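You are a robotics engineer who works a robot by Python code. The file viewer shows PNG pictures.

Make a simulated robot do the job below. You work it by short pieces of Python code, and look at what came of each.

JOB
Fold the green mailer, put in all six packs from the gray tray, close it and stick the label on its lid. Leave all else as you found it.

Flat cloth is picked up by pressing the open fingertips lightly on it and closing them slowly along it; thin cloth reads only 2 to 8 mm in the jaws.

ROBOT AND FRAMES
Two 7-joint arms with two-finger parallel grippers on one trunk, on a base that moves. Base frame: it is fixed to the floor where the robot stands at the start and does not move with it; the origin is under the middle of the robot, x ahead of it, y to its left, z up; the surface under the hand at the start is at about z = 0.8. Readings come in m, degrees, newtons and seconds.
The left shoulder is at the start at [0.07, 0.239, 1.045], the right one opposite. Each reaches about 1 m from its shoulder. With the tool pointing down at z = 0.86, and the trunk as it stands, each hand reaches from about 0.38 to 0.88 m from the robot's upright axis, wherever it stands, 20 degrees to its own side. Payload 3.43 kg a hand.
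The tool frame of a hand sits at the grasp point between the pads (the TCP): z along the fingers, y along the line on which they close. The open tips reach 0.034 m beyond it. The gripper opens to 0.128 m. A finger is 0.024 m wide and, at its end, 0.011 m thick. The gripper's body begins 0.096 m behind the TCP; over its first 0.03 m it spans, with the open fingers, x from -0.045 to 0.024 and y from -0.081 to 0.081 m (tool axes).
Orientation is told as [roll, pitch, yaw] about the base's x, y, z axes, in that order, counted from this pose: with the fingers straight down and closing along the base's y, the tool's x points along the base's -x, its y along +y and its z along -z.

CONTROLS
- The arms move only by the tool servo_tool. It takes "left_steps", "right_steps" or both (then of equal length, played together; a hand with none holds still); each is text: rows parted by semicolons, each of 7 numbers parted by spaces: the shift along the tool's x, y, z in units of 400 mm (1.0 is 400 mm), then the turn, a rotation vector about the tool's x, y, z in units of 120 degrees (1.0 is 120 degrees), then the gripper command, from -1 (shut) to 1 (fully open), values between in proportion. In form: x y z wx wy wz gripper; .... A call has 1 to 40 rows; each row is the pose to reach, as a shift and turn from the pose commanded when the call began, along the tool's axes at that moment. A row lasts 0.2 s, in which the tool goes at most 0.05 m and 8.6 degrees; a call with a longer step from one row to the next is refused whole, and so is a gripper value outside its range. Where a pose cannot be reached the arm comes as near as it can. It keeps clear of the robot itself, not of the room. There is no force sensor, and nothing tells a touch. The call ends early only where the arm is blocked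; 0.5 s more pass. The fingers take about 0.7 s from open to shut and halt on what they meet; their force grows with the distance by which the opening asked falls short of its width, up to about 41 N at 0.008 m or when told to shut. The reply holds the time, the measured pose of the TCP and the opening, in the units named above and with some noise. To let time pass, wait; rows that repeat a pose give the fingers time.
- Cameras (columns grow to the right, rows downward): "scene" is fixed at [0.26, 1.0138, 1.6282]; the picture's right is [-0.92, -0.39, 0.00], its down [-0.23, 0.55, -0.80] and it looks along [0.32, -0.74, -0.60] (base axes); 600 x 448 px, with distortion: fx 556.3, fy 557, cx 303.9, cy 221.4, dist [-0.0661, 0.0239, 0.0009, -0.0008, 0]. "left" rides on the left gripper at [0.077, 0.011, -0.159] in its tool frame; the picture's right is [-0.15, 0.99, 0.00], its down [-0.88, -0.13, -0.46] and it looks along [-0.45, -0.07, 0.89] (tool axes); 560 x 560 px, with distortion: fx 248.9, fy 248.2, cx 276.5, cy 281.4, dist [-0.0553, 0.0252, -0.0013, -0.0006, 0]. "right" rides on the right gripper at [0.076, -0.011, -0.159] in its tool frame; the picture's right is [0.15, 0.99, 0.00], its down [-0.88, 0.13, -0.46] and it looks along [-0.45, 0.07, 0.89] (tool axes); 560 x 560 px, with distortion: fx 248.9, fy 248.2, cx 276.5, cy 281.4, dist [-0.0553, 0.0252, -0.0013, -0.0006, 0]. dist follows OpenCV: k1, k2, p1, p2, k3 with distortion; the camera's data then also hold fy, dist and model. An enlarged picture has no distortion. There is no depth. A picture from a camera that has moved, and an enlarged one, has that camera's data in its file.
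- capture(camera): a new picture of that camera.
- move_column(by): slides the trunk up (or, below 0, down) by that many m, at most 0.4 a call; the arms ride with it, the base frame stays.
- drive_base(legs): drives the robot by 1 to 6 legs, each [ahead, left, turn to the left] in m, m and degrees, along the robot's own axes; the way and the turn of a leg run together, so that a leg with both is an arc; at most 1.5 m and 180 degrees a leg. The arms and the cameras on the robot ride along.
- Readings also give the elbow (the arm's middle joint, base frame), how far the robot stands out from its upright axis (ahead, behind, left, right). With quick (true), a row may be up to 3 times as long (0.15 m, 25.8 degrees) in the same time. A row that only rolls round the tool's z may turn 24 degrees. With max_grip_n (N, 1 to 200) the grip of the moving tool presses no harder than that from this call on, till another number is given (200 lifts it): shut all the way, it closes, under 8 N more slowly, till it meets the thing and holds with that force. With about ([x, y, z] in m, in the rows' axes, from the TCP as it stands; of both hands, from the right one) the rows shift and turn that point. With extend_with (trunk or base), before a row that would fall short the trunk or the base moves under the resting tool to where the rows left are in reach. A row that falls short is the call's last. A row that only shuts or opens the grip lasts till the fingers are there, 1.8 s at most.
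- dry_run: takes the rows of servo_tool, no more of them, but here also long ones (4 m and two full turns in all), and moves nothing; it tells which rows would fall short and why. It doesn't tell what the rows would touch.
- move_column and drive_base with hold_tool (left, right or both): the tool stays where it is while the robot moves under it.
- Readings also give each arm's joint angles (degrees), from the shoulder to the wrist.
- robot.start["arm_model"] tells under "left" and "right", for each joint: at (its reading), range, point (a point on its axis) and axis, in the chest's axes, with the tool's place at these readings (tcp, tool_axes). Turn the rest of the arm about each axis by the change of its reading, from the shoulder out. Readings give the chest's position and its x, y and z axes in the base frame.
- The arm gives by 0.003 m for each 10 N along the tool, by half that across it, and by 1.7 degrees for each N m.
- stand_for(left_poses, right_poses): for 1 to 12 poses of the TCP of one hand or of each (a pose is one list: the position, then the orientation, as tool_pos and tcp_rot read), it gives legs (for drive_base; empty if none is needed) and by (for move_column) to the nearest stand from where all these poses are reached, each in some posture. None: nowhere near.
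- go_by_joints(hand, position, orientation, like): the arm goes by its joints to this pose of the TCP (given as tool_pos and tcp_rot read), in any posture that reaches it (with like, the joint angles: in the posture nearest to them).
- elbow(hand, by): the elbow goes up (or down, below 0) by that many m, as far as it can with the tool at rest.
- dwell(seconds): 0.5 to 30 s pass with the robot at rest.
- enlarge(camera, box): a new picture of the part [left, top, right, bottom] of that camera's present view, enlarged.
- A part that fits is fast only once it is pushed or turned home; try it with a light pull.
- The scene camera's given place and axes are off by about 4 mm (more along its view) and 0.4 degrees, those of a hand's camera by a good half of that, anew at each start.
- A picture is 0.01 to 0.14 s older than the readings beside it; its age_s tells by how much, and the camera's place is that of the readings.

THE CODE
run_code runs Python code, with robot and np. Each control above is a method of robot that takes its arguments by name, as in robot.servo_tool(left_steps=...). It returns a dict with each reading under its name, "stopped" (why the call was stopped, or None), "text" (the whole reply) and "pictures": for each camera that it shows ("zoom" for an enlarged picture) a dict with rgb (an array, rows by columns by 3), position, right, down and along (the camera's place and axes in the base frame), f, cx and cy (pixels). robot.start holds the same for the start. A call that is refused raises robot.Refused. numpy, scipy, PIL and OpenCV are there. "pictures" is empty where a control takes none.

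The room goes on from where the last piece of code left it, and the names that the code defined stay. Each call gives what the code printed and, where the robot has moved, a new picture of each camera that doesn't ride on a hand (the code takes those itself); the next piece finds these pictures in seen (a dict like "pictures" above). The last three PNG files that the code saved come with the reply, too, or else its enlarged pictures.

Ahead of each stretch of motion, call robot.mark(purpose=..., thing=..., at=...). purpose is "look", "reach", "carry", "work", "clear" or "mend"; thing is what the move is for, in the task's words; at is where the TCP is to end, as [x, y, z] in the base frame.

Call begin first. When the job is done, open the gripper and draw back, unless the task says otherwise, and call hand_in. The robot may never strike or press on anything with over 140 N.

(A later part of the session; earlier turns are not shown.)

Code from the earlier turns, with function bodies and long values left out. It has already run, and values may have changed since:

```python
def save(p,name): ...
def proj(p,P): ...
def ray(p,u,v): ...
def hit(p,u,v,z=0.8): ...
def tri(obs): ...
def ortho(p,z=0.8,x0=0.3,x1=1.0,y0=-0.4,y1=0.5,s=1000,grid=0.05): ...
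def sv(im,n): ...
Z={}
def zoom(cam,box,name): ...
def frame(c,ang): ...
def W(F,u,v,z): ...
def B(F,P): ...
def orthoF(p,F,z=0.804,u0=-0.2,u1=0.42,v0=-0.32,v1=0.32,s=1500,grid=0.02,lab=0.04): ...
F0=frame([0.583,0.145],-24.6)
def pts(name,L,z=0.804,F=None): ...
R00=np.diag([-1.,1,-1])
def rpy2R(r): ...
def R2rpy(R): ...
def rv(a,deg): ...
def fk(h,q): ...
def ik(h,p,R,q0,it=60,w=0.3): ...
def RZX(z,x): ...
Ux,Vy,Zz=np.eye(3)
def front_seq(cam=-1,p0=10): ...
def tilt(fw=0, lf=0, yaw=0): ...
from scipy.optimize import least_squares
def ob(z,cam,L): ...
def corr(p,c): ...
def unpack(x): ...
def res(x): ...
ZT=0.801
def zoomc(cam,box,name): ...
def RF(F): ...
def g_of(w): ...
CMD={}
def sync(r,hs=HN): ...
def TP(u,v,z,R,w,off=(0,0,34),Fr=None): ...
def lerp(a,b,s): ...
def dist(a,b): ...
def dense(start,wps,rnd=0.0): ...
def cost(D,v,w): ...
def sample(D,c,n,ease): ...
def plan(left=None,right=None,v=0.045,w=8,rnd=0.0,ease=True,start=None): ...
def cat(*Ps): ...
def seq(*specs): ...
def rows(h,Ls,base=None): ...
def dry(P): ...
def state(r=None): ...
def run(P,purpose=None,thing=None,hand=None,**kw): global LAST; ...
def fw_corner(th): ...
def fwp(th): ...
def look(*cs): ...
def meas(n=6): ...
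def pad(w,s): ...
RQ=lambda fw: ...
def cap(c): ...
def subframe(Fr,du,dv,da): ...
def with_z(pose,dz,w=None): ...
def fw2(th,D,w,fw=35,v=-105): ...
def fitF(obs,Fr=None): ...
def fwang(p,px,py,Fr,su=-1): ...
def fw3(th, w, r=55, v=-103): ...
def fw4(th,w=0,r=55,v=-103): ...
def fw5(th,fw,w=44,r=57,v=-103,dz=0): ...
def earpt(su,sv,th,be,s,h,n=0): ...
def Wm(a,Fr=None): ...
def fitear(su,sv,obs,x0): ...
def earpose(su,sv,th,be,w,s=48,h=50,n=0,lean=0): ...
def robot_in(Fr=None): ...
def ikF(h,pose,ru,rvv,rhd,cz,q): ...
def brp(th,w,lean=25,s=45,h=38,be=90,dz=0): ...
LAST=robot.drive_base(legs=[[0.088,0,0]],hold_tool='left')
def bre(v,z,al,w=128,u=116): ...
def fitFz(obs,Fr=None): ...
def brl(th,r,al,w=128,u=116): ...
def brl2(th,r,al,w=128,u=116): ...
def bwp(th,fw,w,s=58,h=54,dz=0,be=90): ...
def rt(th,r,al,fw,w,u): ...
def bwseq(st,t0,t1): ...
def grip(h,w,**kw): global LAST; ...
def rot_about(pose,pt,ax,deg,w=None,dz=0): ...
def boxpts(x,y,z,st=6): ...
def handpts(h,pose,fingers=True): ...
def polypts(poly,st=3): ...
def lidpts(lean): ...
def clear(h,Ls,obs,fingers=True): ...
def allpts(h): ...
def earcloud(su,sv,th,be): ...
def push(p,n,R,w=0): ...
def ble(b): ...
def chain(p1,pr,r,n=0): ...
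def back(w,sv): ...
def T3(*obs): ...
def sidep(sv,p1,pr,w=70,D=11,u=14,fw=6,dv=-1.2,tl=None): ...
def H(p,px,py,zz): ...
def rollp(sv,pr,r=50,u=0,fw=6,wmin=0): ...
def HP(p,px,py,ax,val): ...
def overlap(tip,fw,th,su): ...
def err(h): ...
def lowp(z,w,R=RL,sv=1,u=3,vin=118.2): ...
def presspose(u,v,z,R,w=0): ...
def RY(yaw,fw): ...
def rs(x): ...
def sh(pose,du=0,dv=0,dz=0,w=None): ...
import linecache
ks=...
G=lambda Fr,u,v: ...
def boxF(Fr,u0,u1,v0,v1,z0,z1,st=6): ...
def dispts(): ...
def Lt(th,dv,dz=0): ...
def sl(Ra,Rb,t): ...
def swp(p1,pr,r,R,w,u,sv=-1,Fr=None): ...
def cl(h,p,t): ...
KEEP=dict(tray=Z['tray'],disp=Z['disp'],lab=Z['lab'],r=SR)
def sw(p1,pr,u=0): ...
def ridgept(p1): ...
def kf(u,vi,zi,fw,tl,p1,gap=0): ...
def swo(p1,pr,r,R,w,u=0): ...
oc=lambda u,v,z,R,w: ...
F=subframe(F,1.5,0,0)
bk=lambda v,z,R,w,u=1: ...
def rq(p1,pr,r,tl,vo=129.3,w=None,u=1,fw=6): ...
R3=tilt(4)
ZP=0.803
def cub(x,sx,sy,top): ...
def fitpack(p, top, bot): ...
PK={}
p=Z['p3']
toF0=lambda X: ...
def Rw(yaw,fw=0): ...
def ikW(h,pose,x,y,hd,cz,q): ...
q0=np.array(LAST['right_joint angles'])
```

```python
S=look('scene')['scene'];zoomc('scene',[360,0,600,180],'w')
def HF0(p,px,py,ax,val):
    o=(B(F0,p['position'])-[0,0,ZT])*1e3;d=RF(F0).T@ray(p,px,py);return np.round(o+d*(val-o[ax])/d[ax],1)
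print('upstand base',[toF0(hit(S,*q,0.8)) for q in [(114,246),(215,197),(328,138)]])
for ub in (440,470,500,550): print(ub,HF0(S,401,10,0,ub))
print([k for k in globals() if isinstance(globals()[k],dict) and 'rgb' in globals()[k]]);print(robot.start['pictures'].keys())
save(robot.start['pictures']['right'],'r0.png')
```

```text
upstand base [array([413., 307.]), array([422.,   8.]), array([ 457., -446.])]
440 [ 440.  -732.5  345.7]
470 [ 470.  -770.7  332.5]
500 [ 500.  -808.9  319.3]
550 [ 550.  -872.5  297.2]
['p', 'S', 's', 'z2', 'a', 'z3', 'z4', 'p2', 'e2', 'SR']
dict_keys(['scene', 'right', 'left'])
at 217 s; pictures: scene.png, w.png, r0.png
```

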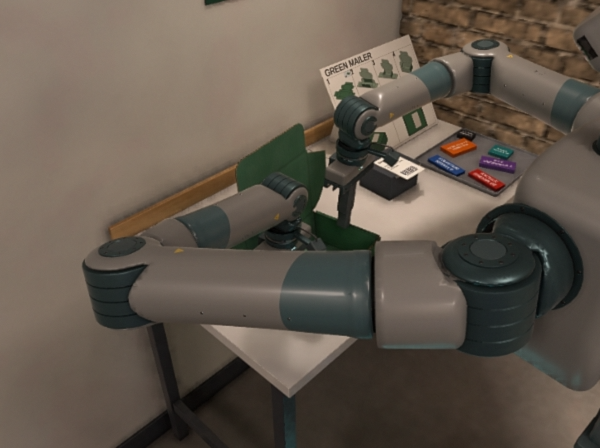

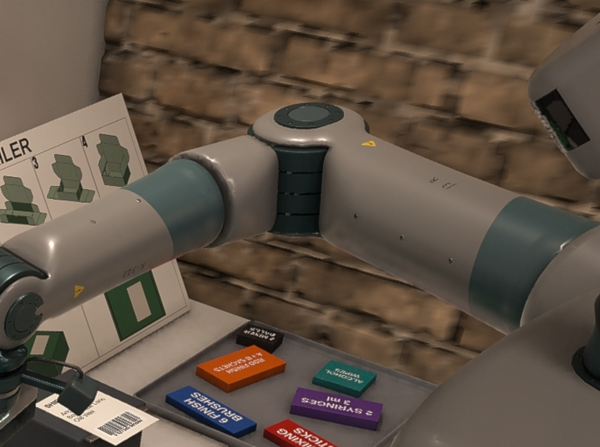

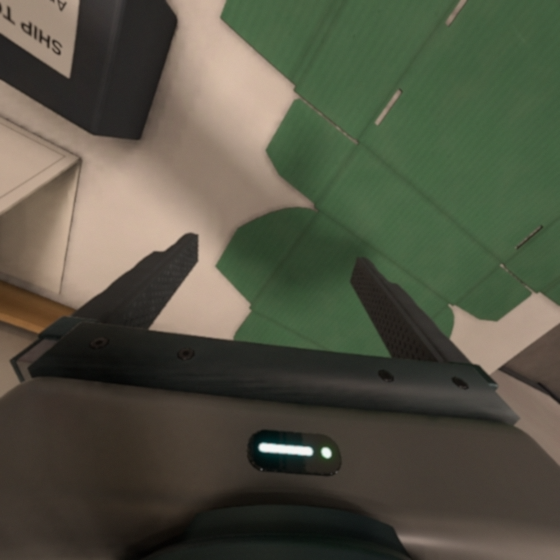

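```python
zoomc('scene',[100,340,260,448],'w')
FT=frame([0.583,0.145],-21.2)
def HFT(p,px,py,ax,val):
    o=(B(FT,p['position'])-[0,0,ZT])*1e3;d=RF(FT).T@ray(p,px,py);return np.round(o+d*(val-o[ax])/d[ax],1)
print([HFT(S,*q,2,0) for q in [(114,246),(215,197),(328,138)]],[HFT(Z['p3'],*q,2,0) for q in [(152,33),(240,68)]])
print([HFT(S,*q,2,-801) for q in [(160,440),(240,382)]])
```

```text
[array([429.1, 282.2,   0. ]), array([420.4, -16. ,   0. ]), array([ 428.4, -471.3,    0. ])] [array([ 264.6, -845. ,    0. ]), array([ 180.7, -840.2,    0. ])]
[array([ 434.6,  301. , -801. ]), array([ 425.2,  -31.8, -801. ])]
at 217 s; pictures: w.png
```

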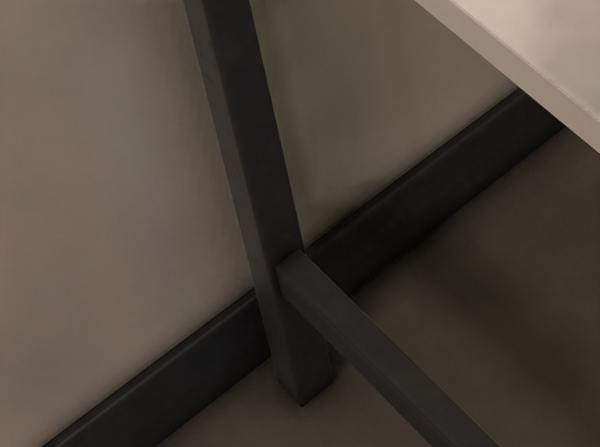

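```python
w_=Z['w'];bb=[HFT(w_,*q,2,-801) for q in [(160,446),(268,358),(400,258),(560,128)]];print(bb)
ub=np.mean([b[0] for b in bb])+14
print(ub,HFT(S,401,10,0,ub),HFT(S,400,33,0,ub))
print('robot',B(FT,np.array([0.087,0.345,0]))*1e3,'elbow',B(FT,np.array(LAST['right_elbow']))*1e3)
print({n:np.round(B(FT,np.r_[PK[n][:2]/1e3,0])[:2]*1e3) for n in PK},np.round(B(FT,F['c'])*1e3))
```

```text
[array([ 441.1,  363.5, -801. ]), array([ 445.4,  250.1, -801. ]), array([ 444.7,  104.2, -801. ]), array([ 451.7,  -98.7, -801. ])]
459.725 [ 459.7 -849.5  315.2] [ 459.7 -855.9  238. ]
robot [-534.7575    7.099     0.    ] elbow [ -79.0145 -406.59   1189.1   ]
{'black': array([ 118., -779.]), 'orange': array([  92., -691.]), 'blue': array([  62., -576.]), 'teal': array([ -13., -762.]), 'purple': array([ -42., -686.]), 'red': array([ -62., -587.])} [ 6. 31.  0.]
at 217 s; pictures: none, as the robot has not moved
```

```python
def lean(R,deg): return rv(FT['u'],-deg)@R   # point toward the brick wall
GY=dict(orange=-34.3,purple=-90.6,teal=-105,blue=-32.3,red=-32.6,black=-101.9)
toT=lambda X:np.round(B(FT,X)[:2]*1e3)
def gp(n,fw=7):
    x=PK[n];R=Rw(GY[n],fw);return (np.array([x[0]/1e3,x[1]/1e3,0.8055])-R[:,2]*.034,R,0)
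for bv in (-80,-140,-200):
  for hd in (-3.5,8):
    c=W(FT,-0.535,bv/1e3,0);out=[]
    for n in GY:
        r=ikW('right',gp(n),c[0],c[1],-21.2+hd,1.2,q0);out.append('%s e%.2f m%d ev%d'%(n[:3],r[1],r[2],toT(r[3][3])[1]))
    for dv in (35,-25,-85):
        r=ikW('right',TP(14,dv,8,tilt(7),0),c[0],c[1],-21.2+hd,1.2,q0);out.append('box%d e%.2f m%d'%(dv,r[1],r[2]))
    print(bv,hd,' | '.join(out))
```

```text
-80 -3.5 ora e0.00 m13 ev-696 | pur e0.00 m37 ev-738 | tea e0.00 m38 ev-730 | blu e0.00 m32 ev-698 | red e0.00 m30 ev-740 | bla e0.00 m38 ev-648 | box35 e0.00 m15 | box-25 e0.00 m23 | box-85 e0.00 m31
-80 8 ora e0.00 m15 ev-703 | pur e0.00 m40 ev-732 | tea e0.00 m44 ev-727 | blu e0.00 m34 ev-704 | red e0.00 m25 ev-733 | bla e0.00 m39 ev-672 | box35 e0.00 m29 | box-25 e0.00 m37 | box-85 e0.00 m37
-140 -3.5 ora e0.00 m23 ev-752 | pur e0.00 m35 ev-792 | tea e0.00 m36 ev-788 | blu e0.00 m41 ev-744 | red e0.00 m24 ev-790 | bla e0.00 m38 ev-720 | box35 e0.00 m7 | box-25 e0.00 m15 | box-85 e0.00 m23
-140 8 ora e0.00 m25 ev-760 | pur e0.00 m32 ev-789 | tea e0.00 m42 ev-786 | blu e0.00 m38 ev-752 | red e0.00 m18 ev-788 | bla e0.00 m38 ev-737 | box35 e0.00 m21 | box-25 e0.00 m29 | box-85 e0.00 m37
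-200 -3.5 ora e0.00 m33 ev-803 | pur e0.00 m32 ev-842 | tea e0.00 m34 ev-843 | blu e0.00 m40 ev-784 | red e0.00 m20 ev-834 | bla e0.00 m37 ev-779 | box35 e0.02 m0 | box-25 e0.00 m7 | box-85 e0.00 m15
-200 8 ora e0.00 m34 ev-812 | pur e0.00 m26 ev-842 | tea e0.00 m39 ev-842 | blu e0.00 m34 ev-794 | red e0.00 m14 ev-835 | bla e0.00 m37 ev-795 | box35 e0.00 m13 | box-25 e0.00 m21 | box-85 e0.00 m29
at 217 s; pictures: none, as the robot has not moved
```

```python
GY['orange']=-124.3
for bv,hd,cz in ((7,-3.5,1.2),(7,-3.5,1.1),(-40,-3.5,1.2),(-60,3,1.2)):
    c=W(FT,-0.535,bv/1e3,0);out=[]
    for n in GY:
        r=ikW('right',gp(n),c[0],c[1],-21.2+hd,cz,q0);out.append('%s e%.2f m%d ev%d j4 %d'%(n[:3],r[1],r[2],toT(r[3][3])[1],r[0][3]))
    print(bv,hd,cz,' | '.join(out))
def TT(*obs):
    X,e=tri(list(obs)); return np.round((B(FT,X)-[0,0,ZT])*1e3,1),np.round(np.abs(e).max(),1)
print('label near-left',TT((KEEP['disp'],409,293),(KEEP['lab'],468,123)))
zoomc('scene',[358,142,428,202],'disp2')
```

```text
7 -3.5 1.2 ora e0.00 m36 ev-576 j4 47 | pur e0.00 m40 ev-654 j4 85 | tea e0.00 m39 ev-638 j4 63 | blu e0.00 m18 ev-623 j4 82 | red e0.00 m24 ev-660 j4 103 | bla e0.03 m2 ev-500 j4 4
7 -3.5 1.1 ora e0.00 m28 ev-588 j4 52 | pur e0.00 m29 ev-658 j4 88 | tea e0.00 m29 ev-645 j4 66 | blu e0.00 m19 ev-629 j4 85 | red e0.00 m23 ev-663 j4 106 | bla e0.01 m3 ev-507 j4 5
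-40 -3.5 1.2 ora e0.00 m35 ev-630 j4 58 | pur e0.00 m39 ev-700 j4 92 | tea e0.00 m38 ev-689 j4 73 | blu e0.00 m26 ev-665 j4 88 | red e0.00 m32 ev-704 j4 109 | bla e0.00 m21 ev-580 j4 23
-60 3 1.2 ora e0.00 m35 ev-661 j4 68 | pur e0.00 m42 ev-718 j4 99 | tea e0.00 m40 ev-710 j4 80 | blu e0.00 m30 ev-686 j4 95 | red e0.00 m29 ev-720 j4 114 | bla e0.00 m39 ev-640 j4 44
label near-left (array([  39.1, -342.9,   74.2]), np.float64(6.4))
at 217 s; pictures: disp2.png
```

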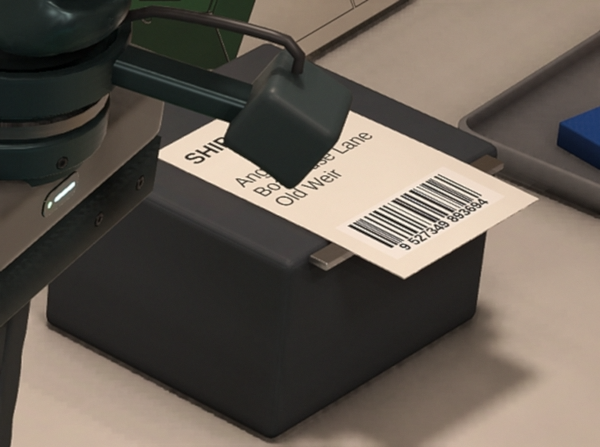

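```python
d2=Z['disp2']
LB=[HFT(d2,*q,2,74) for q in [(405,279),(538,197),(159,155)]];print(LB,np.linalg.norm(LB[1]-LB[0]),np.linalg.norm(LB[2]-LB[0]),np.degrees(np.arctan2(*(LB[2]-LB[0])[[1,0]])))
print('peel bar',HFT(d2,326,263,2,72),HFT(d2,503,166,2,72),'foot',HFT(d2,272,438,2,0),HFT(d2,477,318,2,0),HFT(d2,47,323,2,0))
UH,ZH=87.5,79.
def lidax(al): a=np.radians(al);return np.array([-np.cos(a),0,np.sin(a)]),np.array([-np.sin(a),0,-np.cos(a)])
def Rax(y,z): y=np.array(y,float);z=np.array(z,float);return np.c_[np.cross(y,z),y,z]
def flapp(sv,al,be,w,s=112,d=42,lam=0,flip=None):
    es,ed=lidax(al);b=np.radians(be);ef=np.cos(b)*np.array([0,sv,0])+np.sin(b)*ed
    P=np.array([UH,sv*115,ZH])+s*es+d*ef;l=np.radians(lam)
    z=-np.cos(l)*es+np.sin(l)*ef;x=np.sin(l)*es+np.cos(l)*ef
    if (sv<0 if flip is None else flip): x=-x
    return TP(*P,Rax(np.cross(z,x),z),w)
def tuckp(sv,al,be,w,r=26,vin=88,flip=False):
    es,ed=lidax(al);b=np.radians(be);et=np.cos(b)*es+np.sin(b)*ed
    P=np.array([UH,sv*vin,ZH])+159*es+r*et;z=np.array([0,-sv,0.]);x=et if flip else -et
    return TP(*P,Rax(np.cross(z,x),z),w)
def labp(Fr,u,v,z,yaw,pit,w,side=1):
    zt=rv(Zz,yaw)@np.array([np.cos(np.radians(pit)),0,-np.sin(np.radians(pit))]);x=rv(Zz,yaw)@np.array([0,side,0.])
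    return TP(u,v,z,Rax(np.cross(zt,x),zt),w,Fr=Fr)
def chainik(h,poses,bu,bv,hd,cz,q):
    c=W(FT,bu/1e3,bv/1e3,0);out=[]
    for p in poses:
        r=ikW(h,p,c[0],c[1],-21.2+hd,cz,q);q=r[0];out.append((r[1],r[2],q))
    return 'e%.2f m%d '%(max(o[0] for o in out),min(o[1] for o in out))+str(np.round(q).astype(int)),q
qL=np.array(LAST['left_joint angles'])
for bu,bv,hd,cz in ((-535,-70,3,1.2),(-580,-70,3,1.2),(-580,-70,8,1.3)):
    print(bu,bv,hd,cz)
    for h,sv,q in (('left',1,qL),('right',-1,q0)):
        pre=[TP(40,sv*150,200,tilt(0,0,y),0) for y in (-30,-60)]
        t,q=chainik(h,pre+[flapp(sv,94,b,0) for b in (0,45,92)]+[flapp(sv,a,92,0) for a in (75,55,40)],bu,bv,hd,cz,q);print('  flap',h,t)
    for fl in (False,True):
        t,_=chainik('right',[tuckp(-1,40,b,0,flip=fl) for b in (0,0,0,50,100)]+[tuckp(-1,15,100,0,flip=fl)],bu,bv,hd,cz,q);print('  tuck R',fl,t)
    for sd in (1,-1):
        t,q2=chainik('right',[labp(FT,60,-378,74,-5,8,0,sd)]*3,bu,bv,hd,cz,q0);t2,_=chainik('right',[labp(F,-30,0,93,0,8,0,sd)]*2,bu,bv,hd,cz,q2);print('  label',sd,t,t2)
```

```text
[array([  40.7, -343.3,   74. ]), array([  39.2, -420.5,   74. ]), array([ 153.5, -350.2,   74. ])] 77.21457116373824 113.01084018801029 -3.5004334033170137
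peel bar [  68.1 -335.5   72. ] [  62.2 -432.7   72. ] foot [  75.8 -325.6    0. ] [  69.6 -441.8    0. ] [ 181.7 -328.     0. ]
-535 -70 3 1.2
  flap left e0.19 m0 [  96   30 -127  144 -154  104  -45]
  flap right e0.00 m2 [  90   19 -114  141 -152  100  121]
  tuck R False e0.00 m36 [ 25  38 -41 100 -49  58 -80]
  tuck R True e0.00 m9 [  77   44 -122  100 -154  -47 -142]
  label 1 e0.54 m0 [  95   28 -147  138 -164  115   66] e0.06 m0 [  93  -23 -147  124 -154  115   75]
  label -1 e0.17 m0 [  95   27 -147  138 -164  115 -112] e0.06 m0 [  93  -23 -147  124 -153  115 -105]
-580 -70 3 1.2
  flap left e0.23 m0 [  92   36 -117  144 -154  100  -57]
  flap right e0.00 m9 [  88   23 -109  135 -153   94  113]
  tuck R False e0.00 m44 [ 31  36 -44  92 -45  61 -82]
  tuck R True e0.00 m10 [  79   40 -123   92 -153  -53 -139]
  label 1 e0.38 m0 [  -2  -14   23  126 -159   42 -120] e0.18 m0 [ -27  -23  -15  123 -164   26 -143]
  label -1 e0.17 m0 [  96   32 -147  132 -164  106 -118] e0.01 m0 [  94  -21 -147  120 -159  115 -111]
-580 -70 8 1.3
  flap left e0.24 m0 [  83   28 -124  133 -164   94  -55]
  flap right e0.03 m0 [  78   27 -118  131 -164   93  117]
  tuck R False e0.00 m8 [  70   39 -128   81 -148  -60   31]
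  tuck R True e0.00 m9 [  66   41 -121   81 -154  -58 -145]
  label 1 e0.60 m0 [  84   28 -147  121 -164  110   75] e0.06 m0 [  79  -16 -147  110 -164  115   68]
  label -1 e0.21 m0 [  84   27 -147  121 -164  110 -104] e0.06 m0 [  79  -16 -147  110 -164  115 -112]
at 217 s; pictures: none, as the robot has not moved
```

```python
lp=CMD['left']
run(plan(left=[sh(lp,0,1.5,3,w=24)],right=[TP(1,-113.5,84,R3,0)],v=0.03,ease=False),'clear','green mailer',hand='left',max_grip_n=200)
zoomc('left',[0,230,100,350],'e2')
PA=plan(left=[TP(2,124,100,tilt(4),24),TP(-25,250,170,tilt(3,0,-25),24)],right=[TP(-8,-125,125,R3,10),TP(-40,-215,150,tilt(5,0,-8),30)],rnd=.025,v=0.04)
dry(PA);run(PA,'clear','green mailer',hand='left')
L=look('left','right')
```

```text
left tip [  1.9 124.7  20.4] err [-0.7  0.7  0.4] [-0.1 -0.1  0.1] w 24.0 [  82   41  -98  122 -106   82  -84]
right tip [   2.5 -112.8   85.2] err [1.4 0.7 1.2] [ 0.1 -0.1  0.1] w 0.0 [  90   25  -97  109  -96   82 -108]
7 rows: every row is in reach
left tip [-26.6 249.5 170.5] err [-1.5 -0.5  0.5] [-0.1  0.2  0.1] w 24.0 [  95   62  -90  134  -88   91 -119]
right tip [ -38.8 -214.   148.6] err [ 1.1  0.8 -1.4] [ 0.3 -0.2  0.1] w 30.2 [  94   40  -93  119  -92   86 -107]
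at 220 s; pictures: scene, e2.png, left.png, right.png
```

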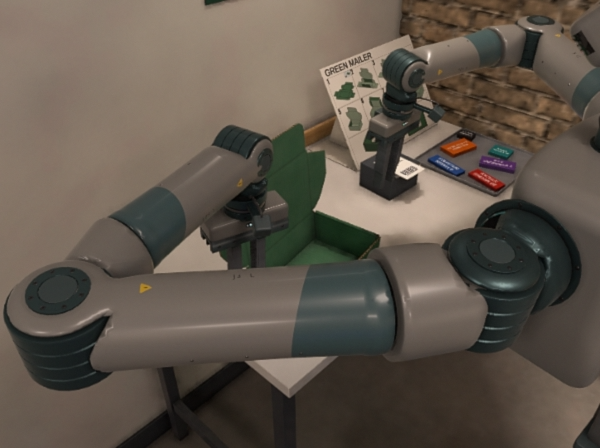

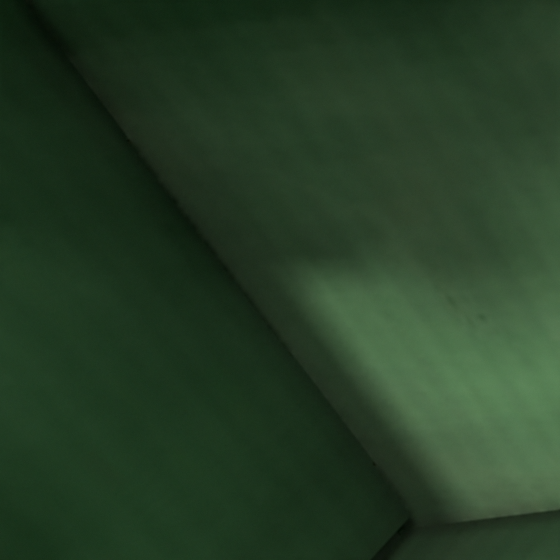

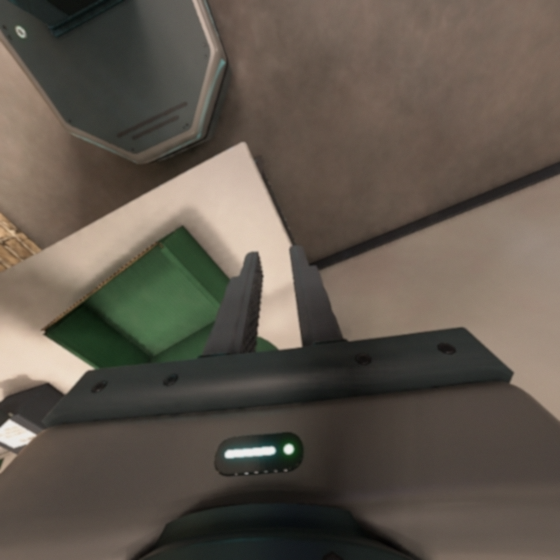

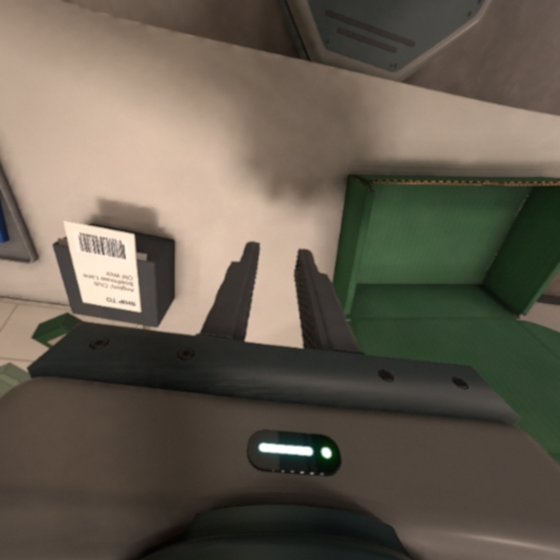

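```python
zoomc('right',[470,170,560,325],'e');zoomc('right',[50,210,180,335],'lab2');zoomc('right',[335,165,425,325],'e2');KEEP['lab2']=Z['lab2'];KEEP['r2']=L['right'];KEEP['l2']=L['left']
```

```text
at 220 s; pictures: e.png, lab2.png, e2.png
```

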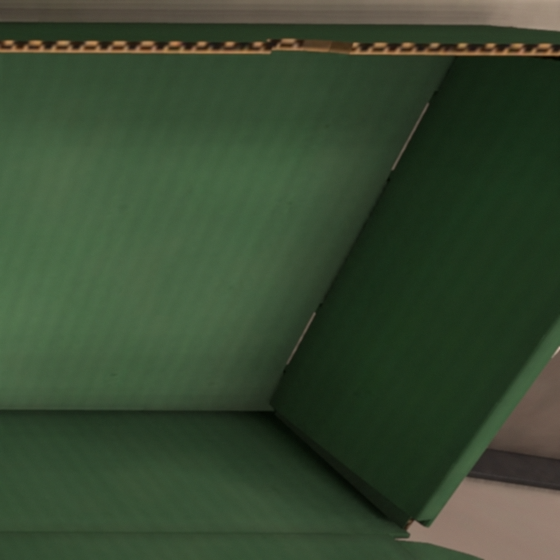

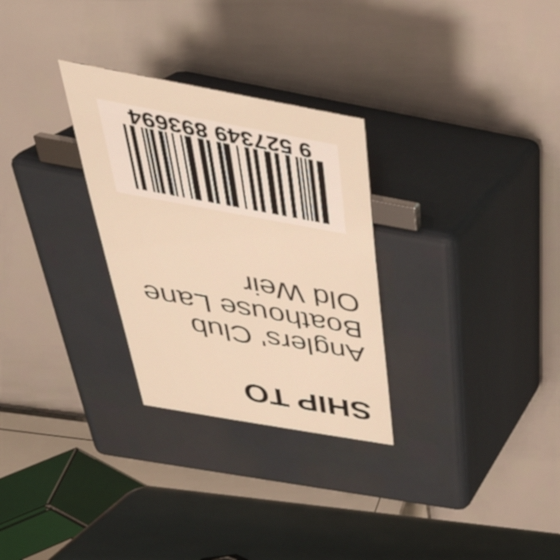

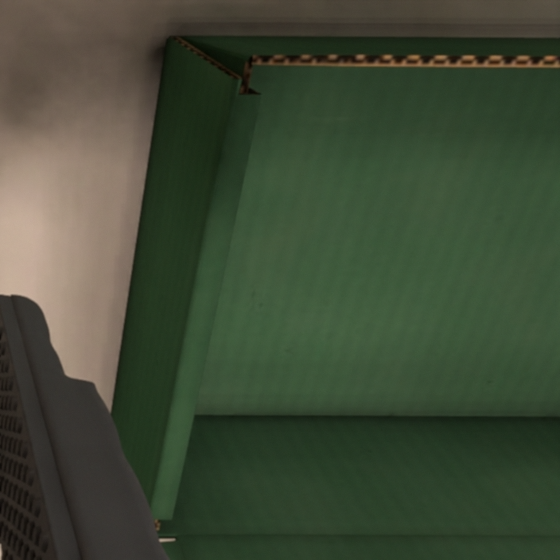

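```python
zoomc('right',[478,248,518,292],'e');zoomc('right',[505,180,545,224],'e2');zoomc('left',[95,320,165,375],'e3')
print(np.round((B(F,Z['e']['position'])-[0,0,ZT])*1e3))
```

```text
[-133. -215.  334.]
at 220 s; pictures: e.png, e2.png, e3.png
```

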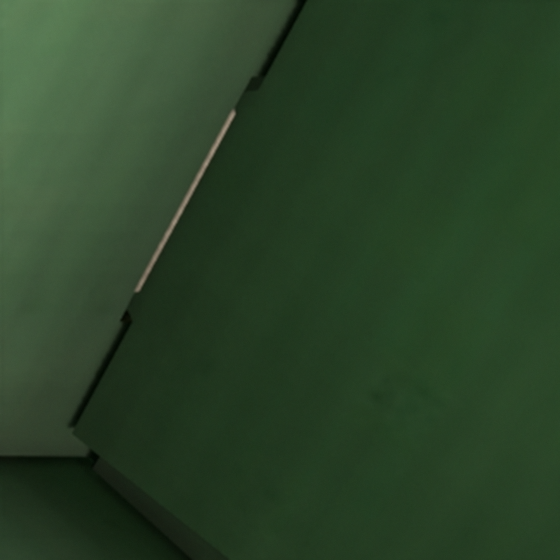

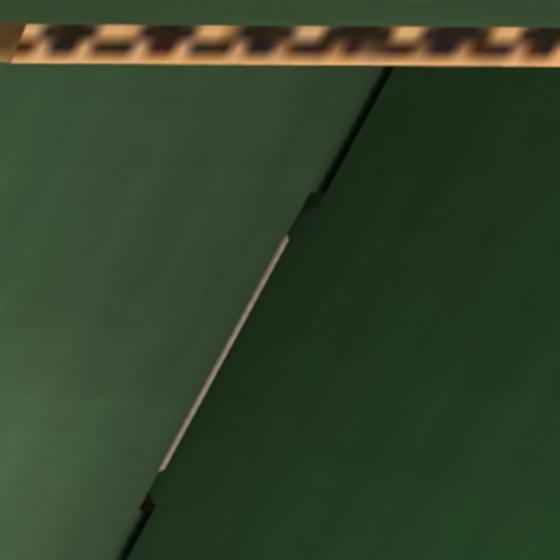

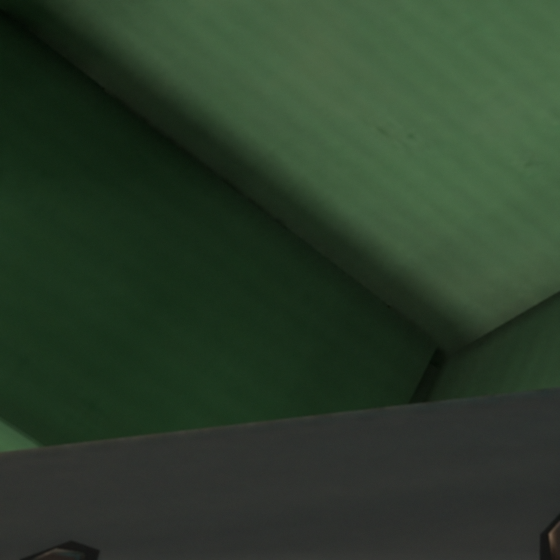

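```python
F1=fitF([(Z['e'],(26.6,116.9,2),251,77),(Z['e'],(59.6,116.9,2),120,320),(Z['e2'],(-59.6,116.9,2),310,192),(Z['e2'],(-26.6,116.9,2),141,505)])
F2=fitF([(Z['e3'],(75.6,-117.8,2),437,349),(L['left'],(-82.6,127.4,79),183,227),(L['left'],(-82.6,-127.4,79),45,331)])
zoomc('scene',[290,195,400,275],'s')
print(H(Z['s'],492,216,79),H(Z['s'],121,81,79))
```

```text
shift [-2.6  4.1 -0.3] res [-0.9 -0.4  0.5 -5.7 -0.4  4.8  0.9 -0.6]
shift [ 7.9  5.8 -2.3] res [ 1.5 -6.  -8.3 20.4  0.9  1.1]
[ -82.8 -130.1] [  93.6 -124. ]
at 220 s; pictures: s.png
```

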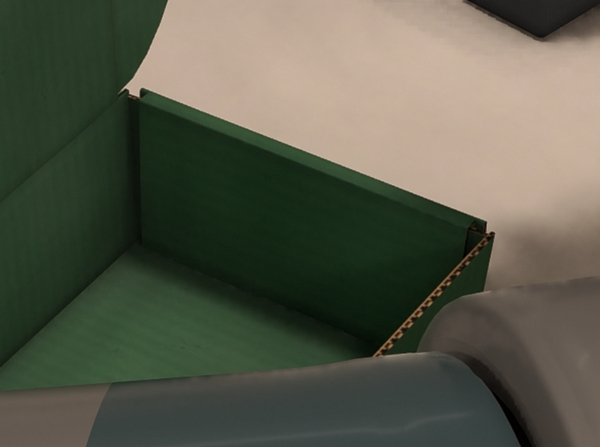

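```python
F=subframe(F,0,2,0)
PA=seq(dict(left=[TP(-6,150,135,tilt(4,0,-8),0),TP(0,114,108,R3,0),TP(0,114,86,R3,0)],rnd=.015,v=0.04),dict(left=[TP(0,114,60,R3,0)],v=0.008))
run(PA,'mend','green mailer: left ridge')
zoomc('right',[478,248,518,292],'e');zoomc('right',[505,180,545,224],'e2');zoomc('left',[235,130,315,260],'e3')
```

```text
left tip [ -0.2 110.8  78.9] err [-0.4 -3.3 18.9] [ 0.3 -0.4 -0.3] w 0.1 [  86   40  -94  123 -101   87  -83]
right tip [ -41.6 -217.3  150.5] err [-1.7 -0.5  0.5] [ 0.3 -0.2  0.2] w 30.2 [  94   40  -93  119  -92   86 -107]
at 223 s; pictures: scene, e.png, e2.png, e3.png
```

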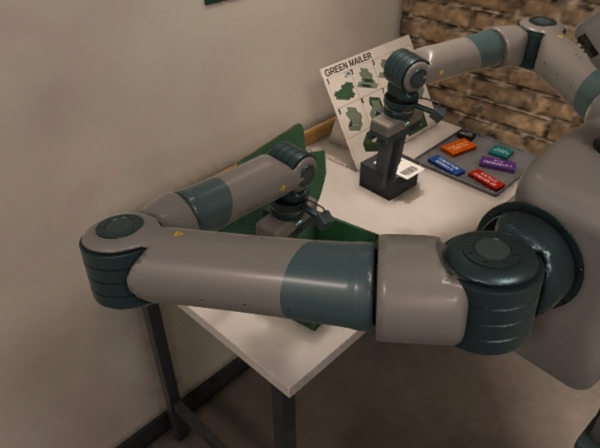

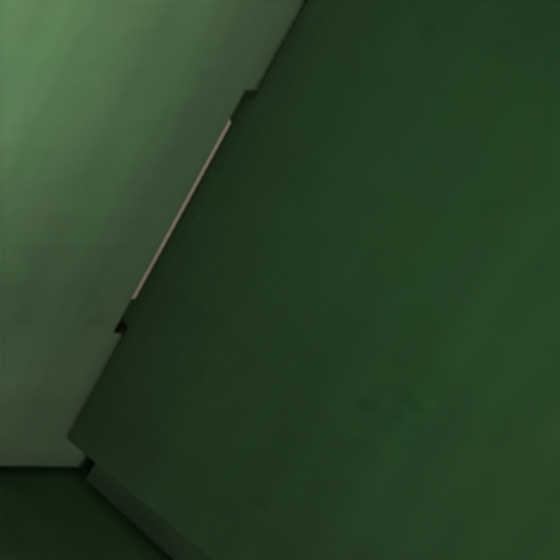

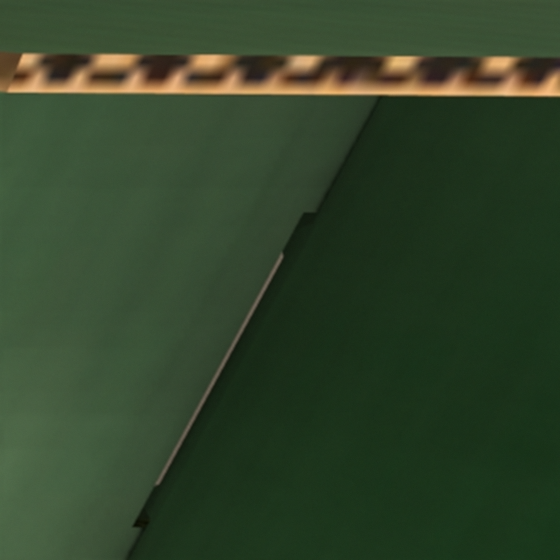

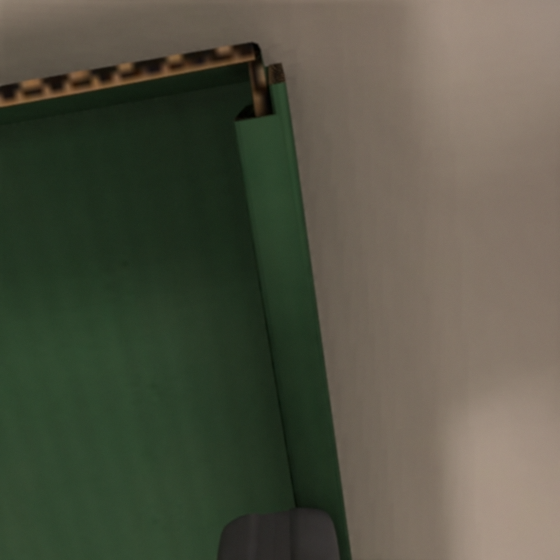

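```python
PA=seq(dict(left=[TP(0,113,84,R3,0)],v=0.02,ease=False),dict(left=[TP(-2,120,115,R3,10),TP(-25,250,170,tilt(3,0,-25),30)],rnd=.02,v=0.04))
run(PA,'clear','green mailer: left ridge')
zoomc('right',[478,248,518,292],'e');zoomc('right',[505,180,545,224],'e2');zoomc('left',[95,320,165,375],'e3')
```

```text
left tip [-25.2 249.7 170.8] err [-0.3 -0.4  0.8] [ 0.1 -0.  -0.3] w 29.5 [  95   62  -90  134  -88   92 -120]
right tip [ -38.7 -215.9  151.3] err [1.2 0.9 1.3] [ 0.3 -0.2  0.2] w 30.2 [  94   40  -93  119  -92   86 -107]
at 225 s; pictures: scene, e.png, e2.png, e3.png
```

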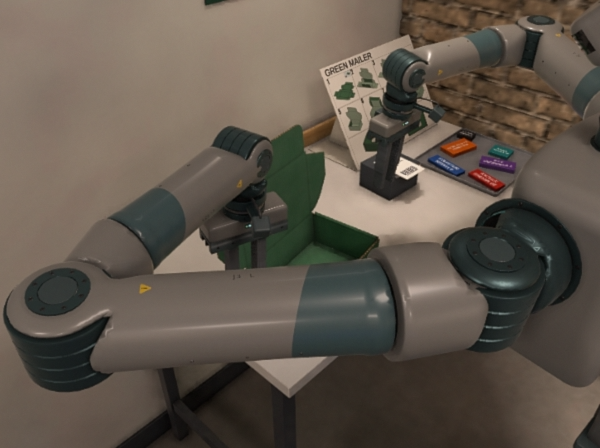

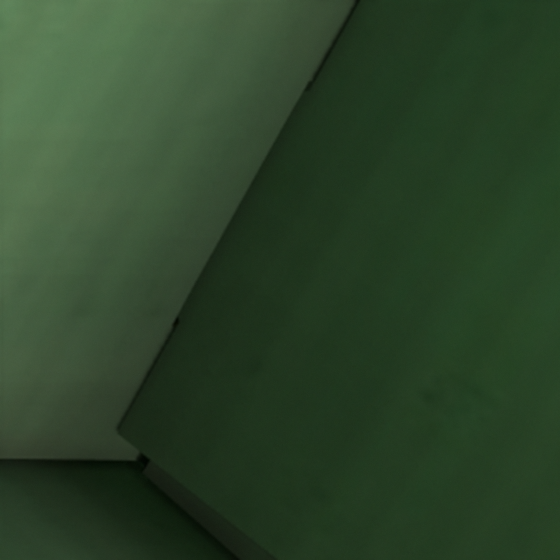

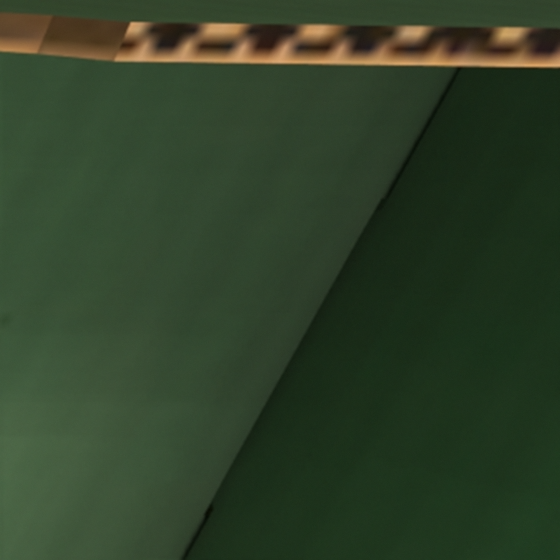

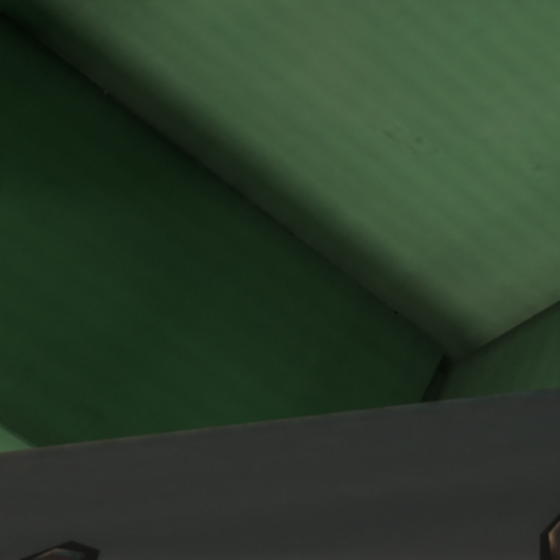

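```python
robot.mark(purpose='reach',thing='packs in the gray tray',at=[0.313,-0.380,0.93])
LAST=robot.drive_base(legs=[[0.0,-0.077,6.5]]);print(LAST['stopped'],LAST['robot x, y, heading'],LAST['chest position'])
sync(LAST);state()
def up(pose,z,w): return (np.r_[pose[0][:2],z]+[0,0,0],pose[1],w/1e3)
g=gp('red');look1=(g[0]+[0,0,0.115],g[1],0.056)
PA=plan(right=[look1]);dry(PA);clear('right',PA['right'],dict(D=dispts()))
run(PA,'reach','red pack of mixing sticks')
L=look('right')
```

```text
None [0.0611, 0.2695, -18.1] [0.0675, 0.271, 1.2087]
left tip [-62.  229.9 169.2] err [0. 0. 0.] [0. 0. 0.] w 29.5 [  95   62  -90  134  -88   92 -120]
right tip [ -23.8 -234.2  149.6] err [0. 0. 0.] [0. 0. 0.] w 30.2 [  94   40  -93  119  -92   85 -107]
10 rows: every row is in reach
right {'D': (70.5, 'fing', 2)}
left tip [-63.5 227.4 170. ] err [-1.5 -2.6  0.8] [ 0.1 -0.  -0.1] w 29.5 [  94   62  -90  134  -89   91 -120]
right tip [-171.9 -600.3  120.4] err [-0.4 -1.4  0.9] [ 0.2 -0.2  0.1] w 56.1 [  88   91  -92  120  -97   81 -136]
at 230 s; pictures: scene, right.png
```

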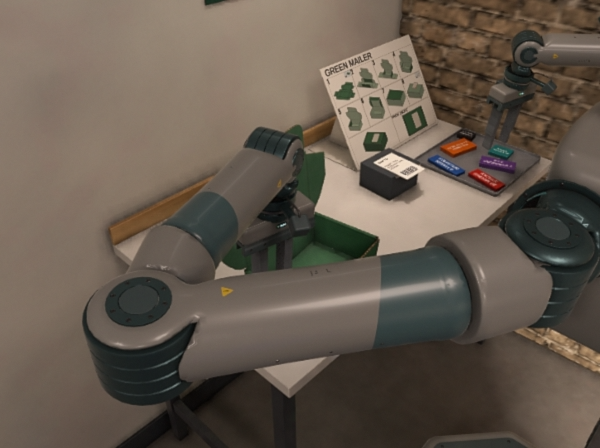

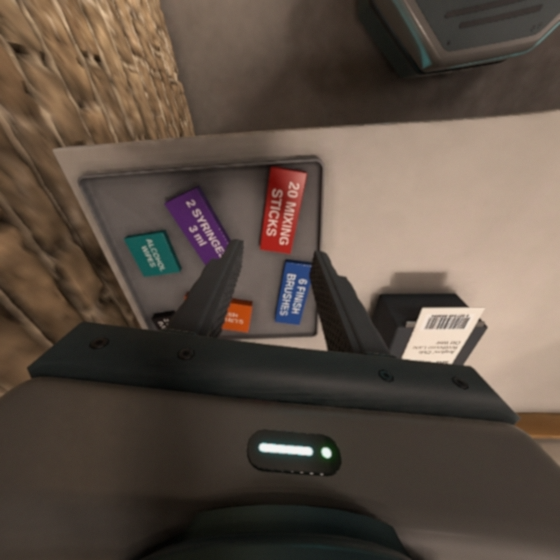

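```python
print('elbow',toT(np.array(LAST['right_elbow'])),LAST['right_elbow'])
zoomc('right',[235,145,345,340],'a');zoomc('right',[75,145,255,340],'b');zoomc('scene',[425,120,545,210],'s')
```

```text
elbow [-402. -734.] [-0.0575, -0.3935, 1.2097]
at 230 s; pictures: a.png, b.png, s.png
```

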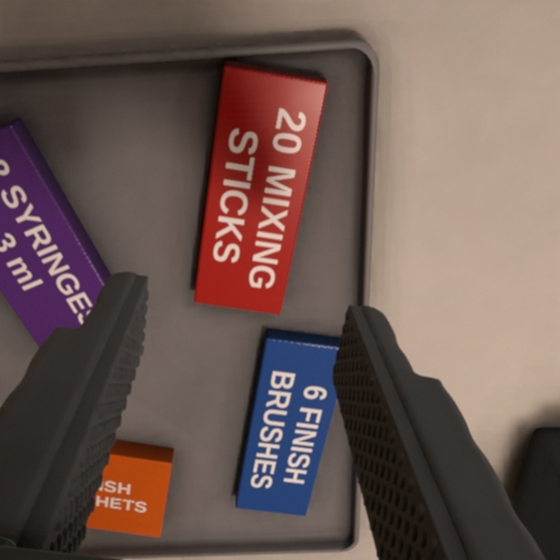

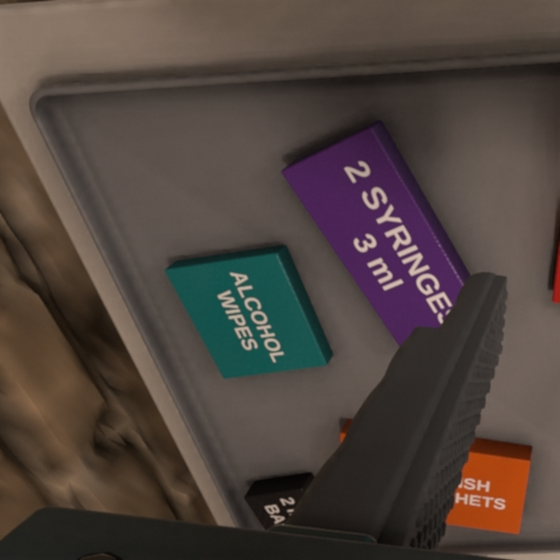

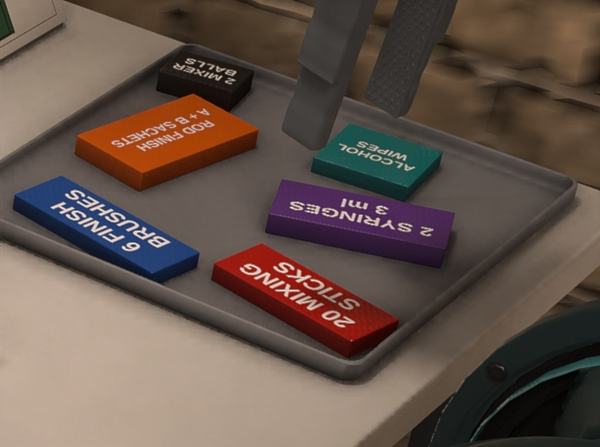

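```python
a,b=Z['a'],Z['b']
def corners(n,top=1): return np.array([cub(PK[n],sx,sy,top) for sx,sy in((1,1),(1,-1),(-1,-1),(-1,1))])
OBS=dict(red=(a,[(224,65),(326,83),(280,313),(195,302)]),blue=(a,[(268,339),(305,515),(237,507)]),orange=(a,[(172,463),(161,537)]),teal=(b,[(167,269),(277,255),(327,366),(223,378)]),purple=(b,[(283,173),(370,128)]))
DL={}
for n,(p,px) in OBS.items():
    C=corners(n);d=[]
    for q in px:
        X=hit(p,*q,C[0,2]);i=np.argmin(np.linalg.norm(C-X,axis=1));d.append((X-C[i])[:2]*1e3)
    DL[n]=np.mean(d,0);print(n,np.round(d,1).tolist(),np.round(DL[n],1))
print('tri',TT((a,280,313),(Z['s'],215,262)),TT((b,327,366),(Z['s'],314,156)),TT((a,161,537),(Z['s'],78,135)))
print('rim top L',[toT(hit(a,*q,0.815)) for q in [(374,70),(367,300),(357,530)]],'front',[toT(hit(b,*q,0.815)) for q in [(60,90),(500,65)]])
print('rim foot L',[toT(hit(a,*q,0.803)) for q in [(360,80),(355,295)]],'front',[toT(hit(b,*q,0.803)) for q in [(100,108),(500,82)]])
for n in PK: print(n,[toT(c+np.r_[DL.get(n,DL['orange'])/1e3,0]).tolist() for c in corners(n)])
```

```text
red [[-1.4, 5.3], [-1.1, 4.7], [-1.1, 4.6], [-0.7, 4.9]] [-1.1  4.9]
blue [[0.0, 5.6], [-1.1, 5.1], [-0.8, 6.4]] [-0.6  5.7]
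orange [[-1.6, 5.2], [-1.1, 5.4]] [-1.4  5.3]
teal [[-1.0, 8.7], [-0.5, 4.7], [-1.4, 5.1], [-2.3, 7.1]] [-1.3  6.4]
purple [[-0.2, 7.4], [-0.9, 5.1]] [-0.5  6.2]
tri (array([ -12.2, -573.5,   16.2]), np.float64(2.6)) (array([  10.1, -724.8,   15.7]), np.float64(2.7)) (array([ 126.2, -644.1,   17.3]), np.float64(2.2))
rim top L [array([-113., -536.]), array([ -17., -534.]), array([ 127., -533.])] front [array([-120., -795.]), array([-120., -623.])]
rim foot L [array([-107., -540.]), array([ -14., -538.])] front [array([-111., -791.]), array([-112., -626.])]
black [[137.0, -753.0], [143.0, -789.0], [94.0, -797.0], [88.0, -761.0]]
orange [[73.0, -632.0], [127.0, -645.0], [104.0, -742.0], [51.0, -729.0]]
blue [[117.0, -562.0], [109.0, -601.0], [2.0, -580.0], [9.0, -541.0]]
teal [[11.0, -725.0], [17.0, -781.0], [-43.0, -788.0], [-49.0, -732.0]]
purple [[-6.0, -641.0], [10.0, -684.0], [-84.0, -719.0], [-100.0, -677.0]]
red [[-12.0, -573.0], [-20.0, -612.0], [-117.0, -593.0], [-109.0, -554.0]]
at 230 s; pictures: none, as the robot has not moved
```

```python
for n in PK: PK[n][:2]+=[-1,5.3]
F=subframe(F,0,5,0)
GY=dict(red=-32.6,black=-101.9,purple=-180.6,orange=-34.3,blue=-122.3,teal=-105)
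FW=dict(red=7,black=10,purple=0,orange=10,blue=4,teal=10)
WD=dict(red=40,black=50,purple=45,orange=100,blue=110,teal=60)
def gp(n,dz=0,w=None):
    x=PK[n];R=Rw(GY[n],FW[n]);return (np.array([x[0]/1e3,x[1]/1e3,0.8066+dz/1e3])-R[:,2]*.034,R,min(WD[n]+15,126)/1e3 if w is None else w/1e3)
run(seq(dict(right=[gp('red',25)],v=0.04,ease=False),dict(right=[gp('red')],v=0.015)),'reach','red pack of mixing sticks')
grip('right',0,max_grip_n=16)
L=look('right')
```

```text
left tip [-63.4 222.4 170. ] err [-1.4 -2.5  0.8] [ 0.1 -0.   0. ] w 29.5 [  94   62  -90  134  -89   91 -120]
right tip [-174.2 -599.3    7.1] err [-0.6 -0.4  1.5] [ 0.2 -0.2  0.1] w 56.1 [  76   88  -99  117 -107   65 -132]
left tip [-63.5 222.5 170. ] err [-1.5 -2.5  0.8] [ 0.1 -0.  -0.1] w 29.5 [  94   62  -90  134  -89   91 -120]
right tip [-174.6 -599.3    7.4] err [-1.  -0.3  1.8] [ 0.1 -0.2  0.1] w 38.7 [  76   88  -99  117 -107   65 -132]
at 233 s; pictures: scene, right.png
```

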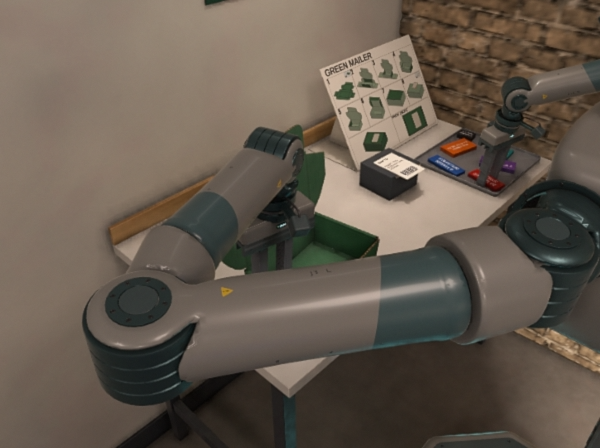

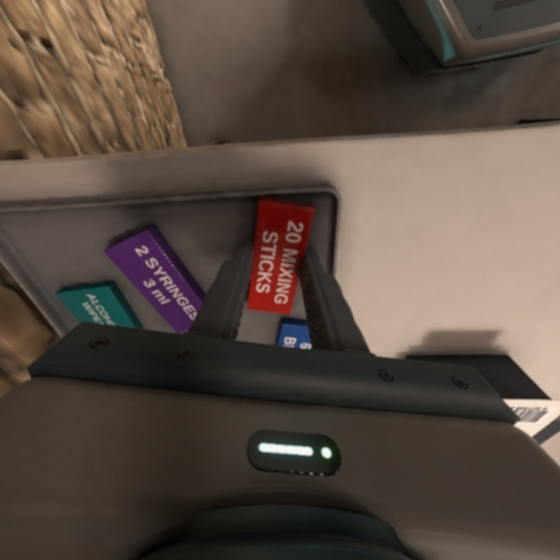

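```python
def sl2(pa,pb,t,pos_tip):
    R=sl(pa[1],pb[1],t);return (np.array(pos_tip)-R[:,2]*.034,R,pa[2]+(pb[2]-pa[2])*t)
tipof=lambda p:p[0]+p[1][:,2]*.034
def route(pa,pb,za=115,zb=118,w=None):
    """from low pose pa up, across and down to above pb"""
    ta,tb=tipof(pa),tipof(pb);d=tb-ta;d[2]=0;e=d/np.linalg.norm(d)
    return [sl2(pa,pb,0,np.r_[ta[:2],ZT+0.035]),sl2(pa,pb,0.12,np.r_[(ta+0.06*e)[:2],ZT+za/1e3]),sl2(pa,pb,0.93,np.r_[(tb-0.05*e)[:2],ZT+zb/1e3])]
tgt=TP(10,-68,7,tilt(7),0)
PA=plan(right=route((CMD['right'][0],CMD['right'][1],0),tgt)+[TP(8,-72,100,tilt(7),0)],rnd=.025)
dry(PA);clear('right',PA['right'],dict(D=dispts(),lid=lidpts(4),L=allpts('left')))
run(PA,'carry','red pack of mixing sticks')
L=look('right','left')
```

```text
15 rows: every row is in reach
right {'D': (62.2, 'fing', 6), 'lid': (38.0, 'block', 14), 'L': (134.6, 'body', 14)}
left tip [-63.1 224.7 170.1] err [-1.1 -0.2  0.9] [0. 0. 0.] w 29.5 [  94   62  -89  134  -89   92 -119]
right tip [  7.9 -73.1 100.9] err [-0.3 -1.   0.9] [-0.1 -0.4 -0.1] w 38.7 [  86   17  -91  108 -102   88  -96]
at 237 s; pictures: scene, right.png, left.png
```

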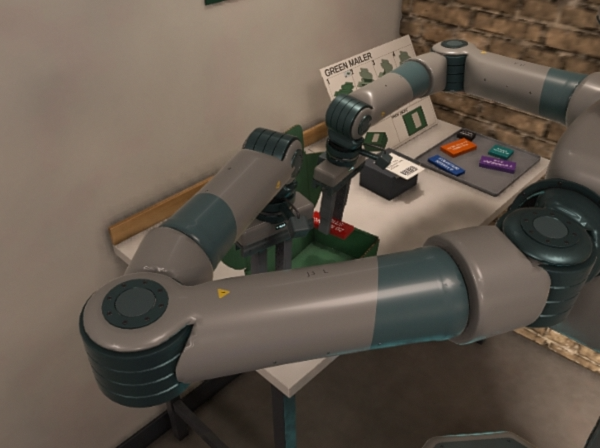

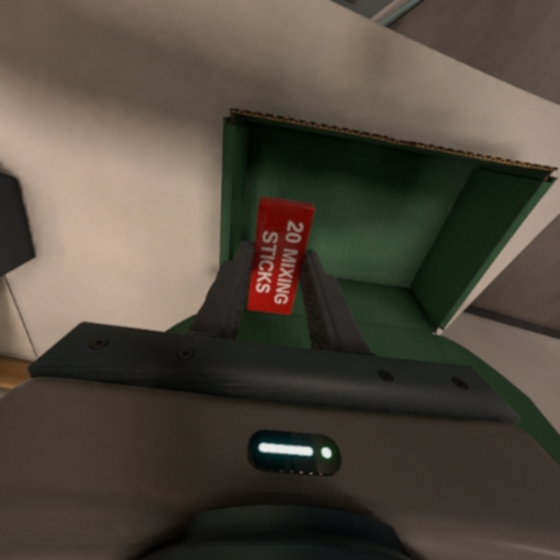

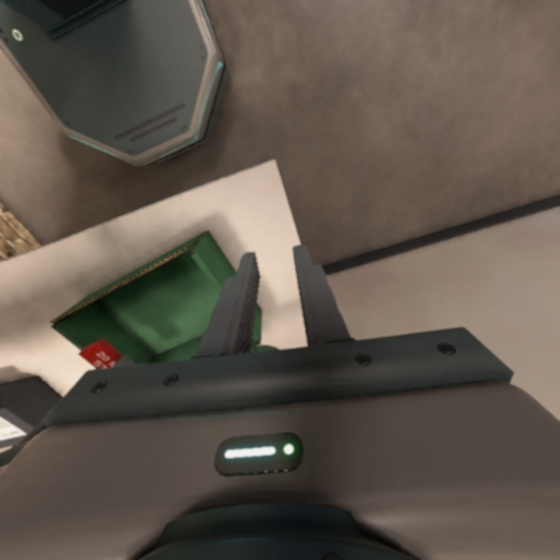

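```python
r=L['right']
F1=fitF([(r,(-82.6,-127.4,79),223,118),(r,(-82.6,127.4,79),557,178),(r,(79.5,117.8,2),412,289),(r,(82.6,127.4,79),442,332),(r,(-78.6,-117.8,79),233,125)])
assert np.linalg.norm(F1['c']-F['c'])<0.008
F=F1
tgt=TP(10,-68,7,tilt(7),0)
run(seq(dict(right=[with_z(tgt,25)],v=0.035,ease=False),dict(right=[tgt],v=0.014)),'carry','red pack of mixing sticks')
grip('right',52,max_grip_n=200)
L=look('right')
```

```text
shift [-4.1  3.1 -0.3] res [ 0.3 -0.3 -2.5 -1.2 -3.7 -2.4  0.6 -3.5  3.7  1.5]
left tip [-59.8 221.5 170. ] err [-0.9 -0.1  0.8] [-0.  -0.  -0.1] w 29.5 [  94   62  -89  134  -89   92 -119]
right tip [  8.3 -68.9   8.3] err [-1.8 -0.8  1.3] [-0.2 -0.3  0.1] w 38.7 [  78   16  -97  104 -111   82  -96]
left tip [-59.9 221.5 170. ] err [-1.  -0.1  0.8] [-0.  -0.  -0.1] w 29.5 [  94   62  -89  134  -89   92 -119]
right tip [  8.5 -68.8   8.2] err [-1.6 -0.7  1.2] [-0.1 -0.3 -0.3] w 51.9 [  78   16  -97  104 -111   83  -96]
at 239 s; pictures: scene, right.png
```

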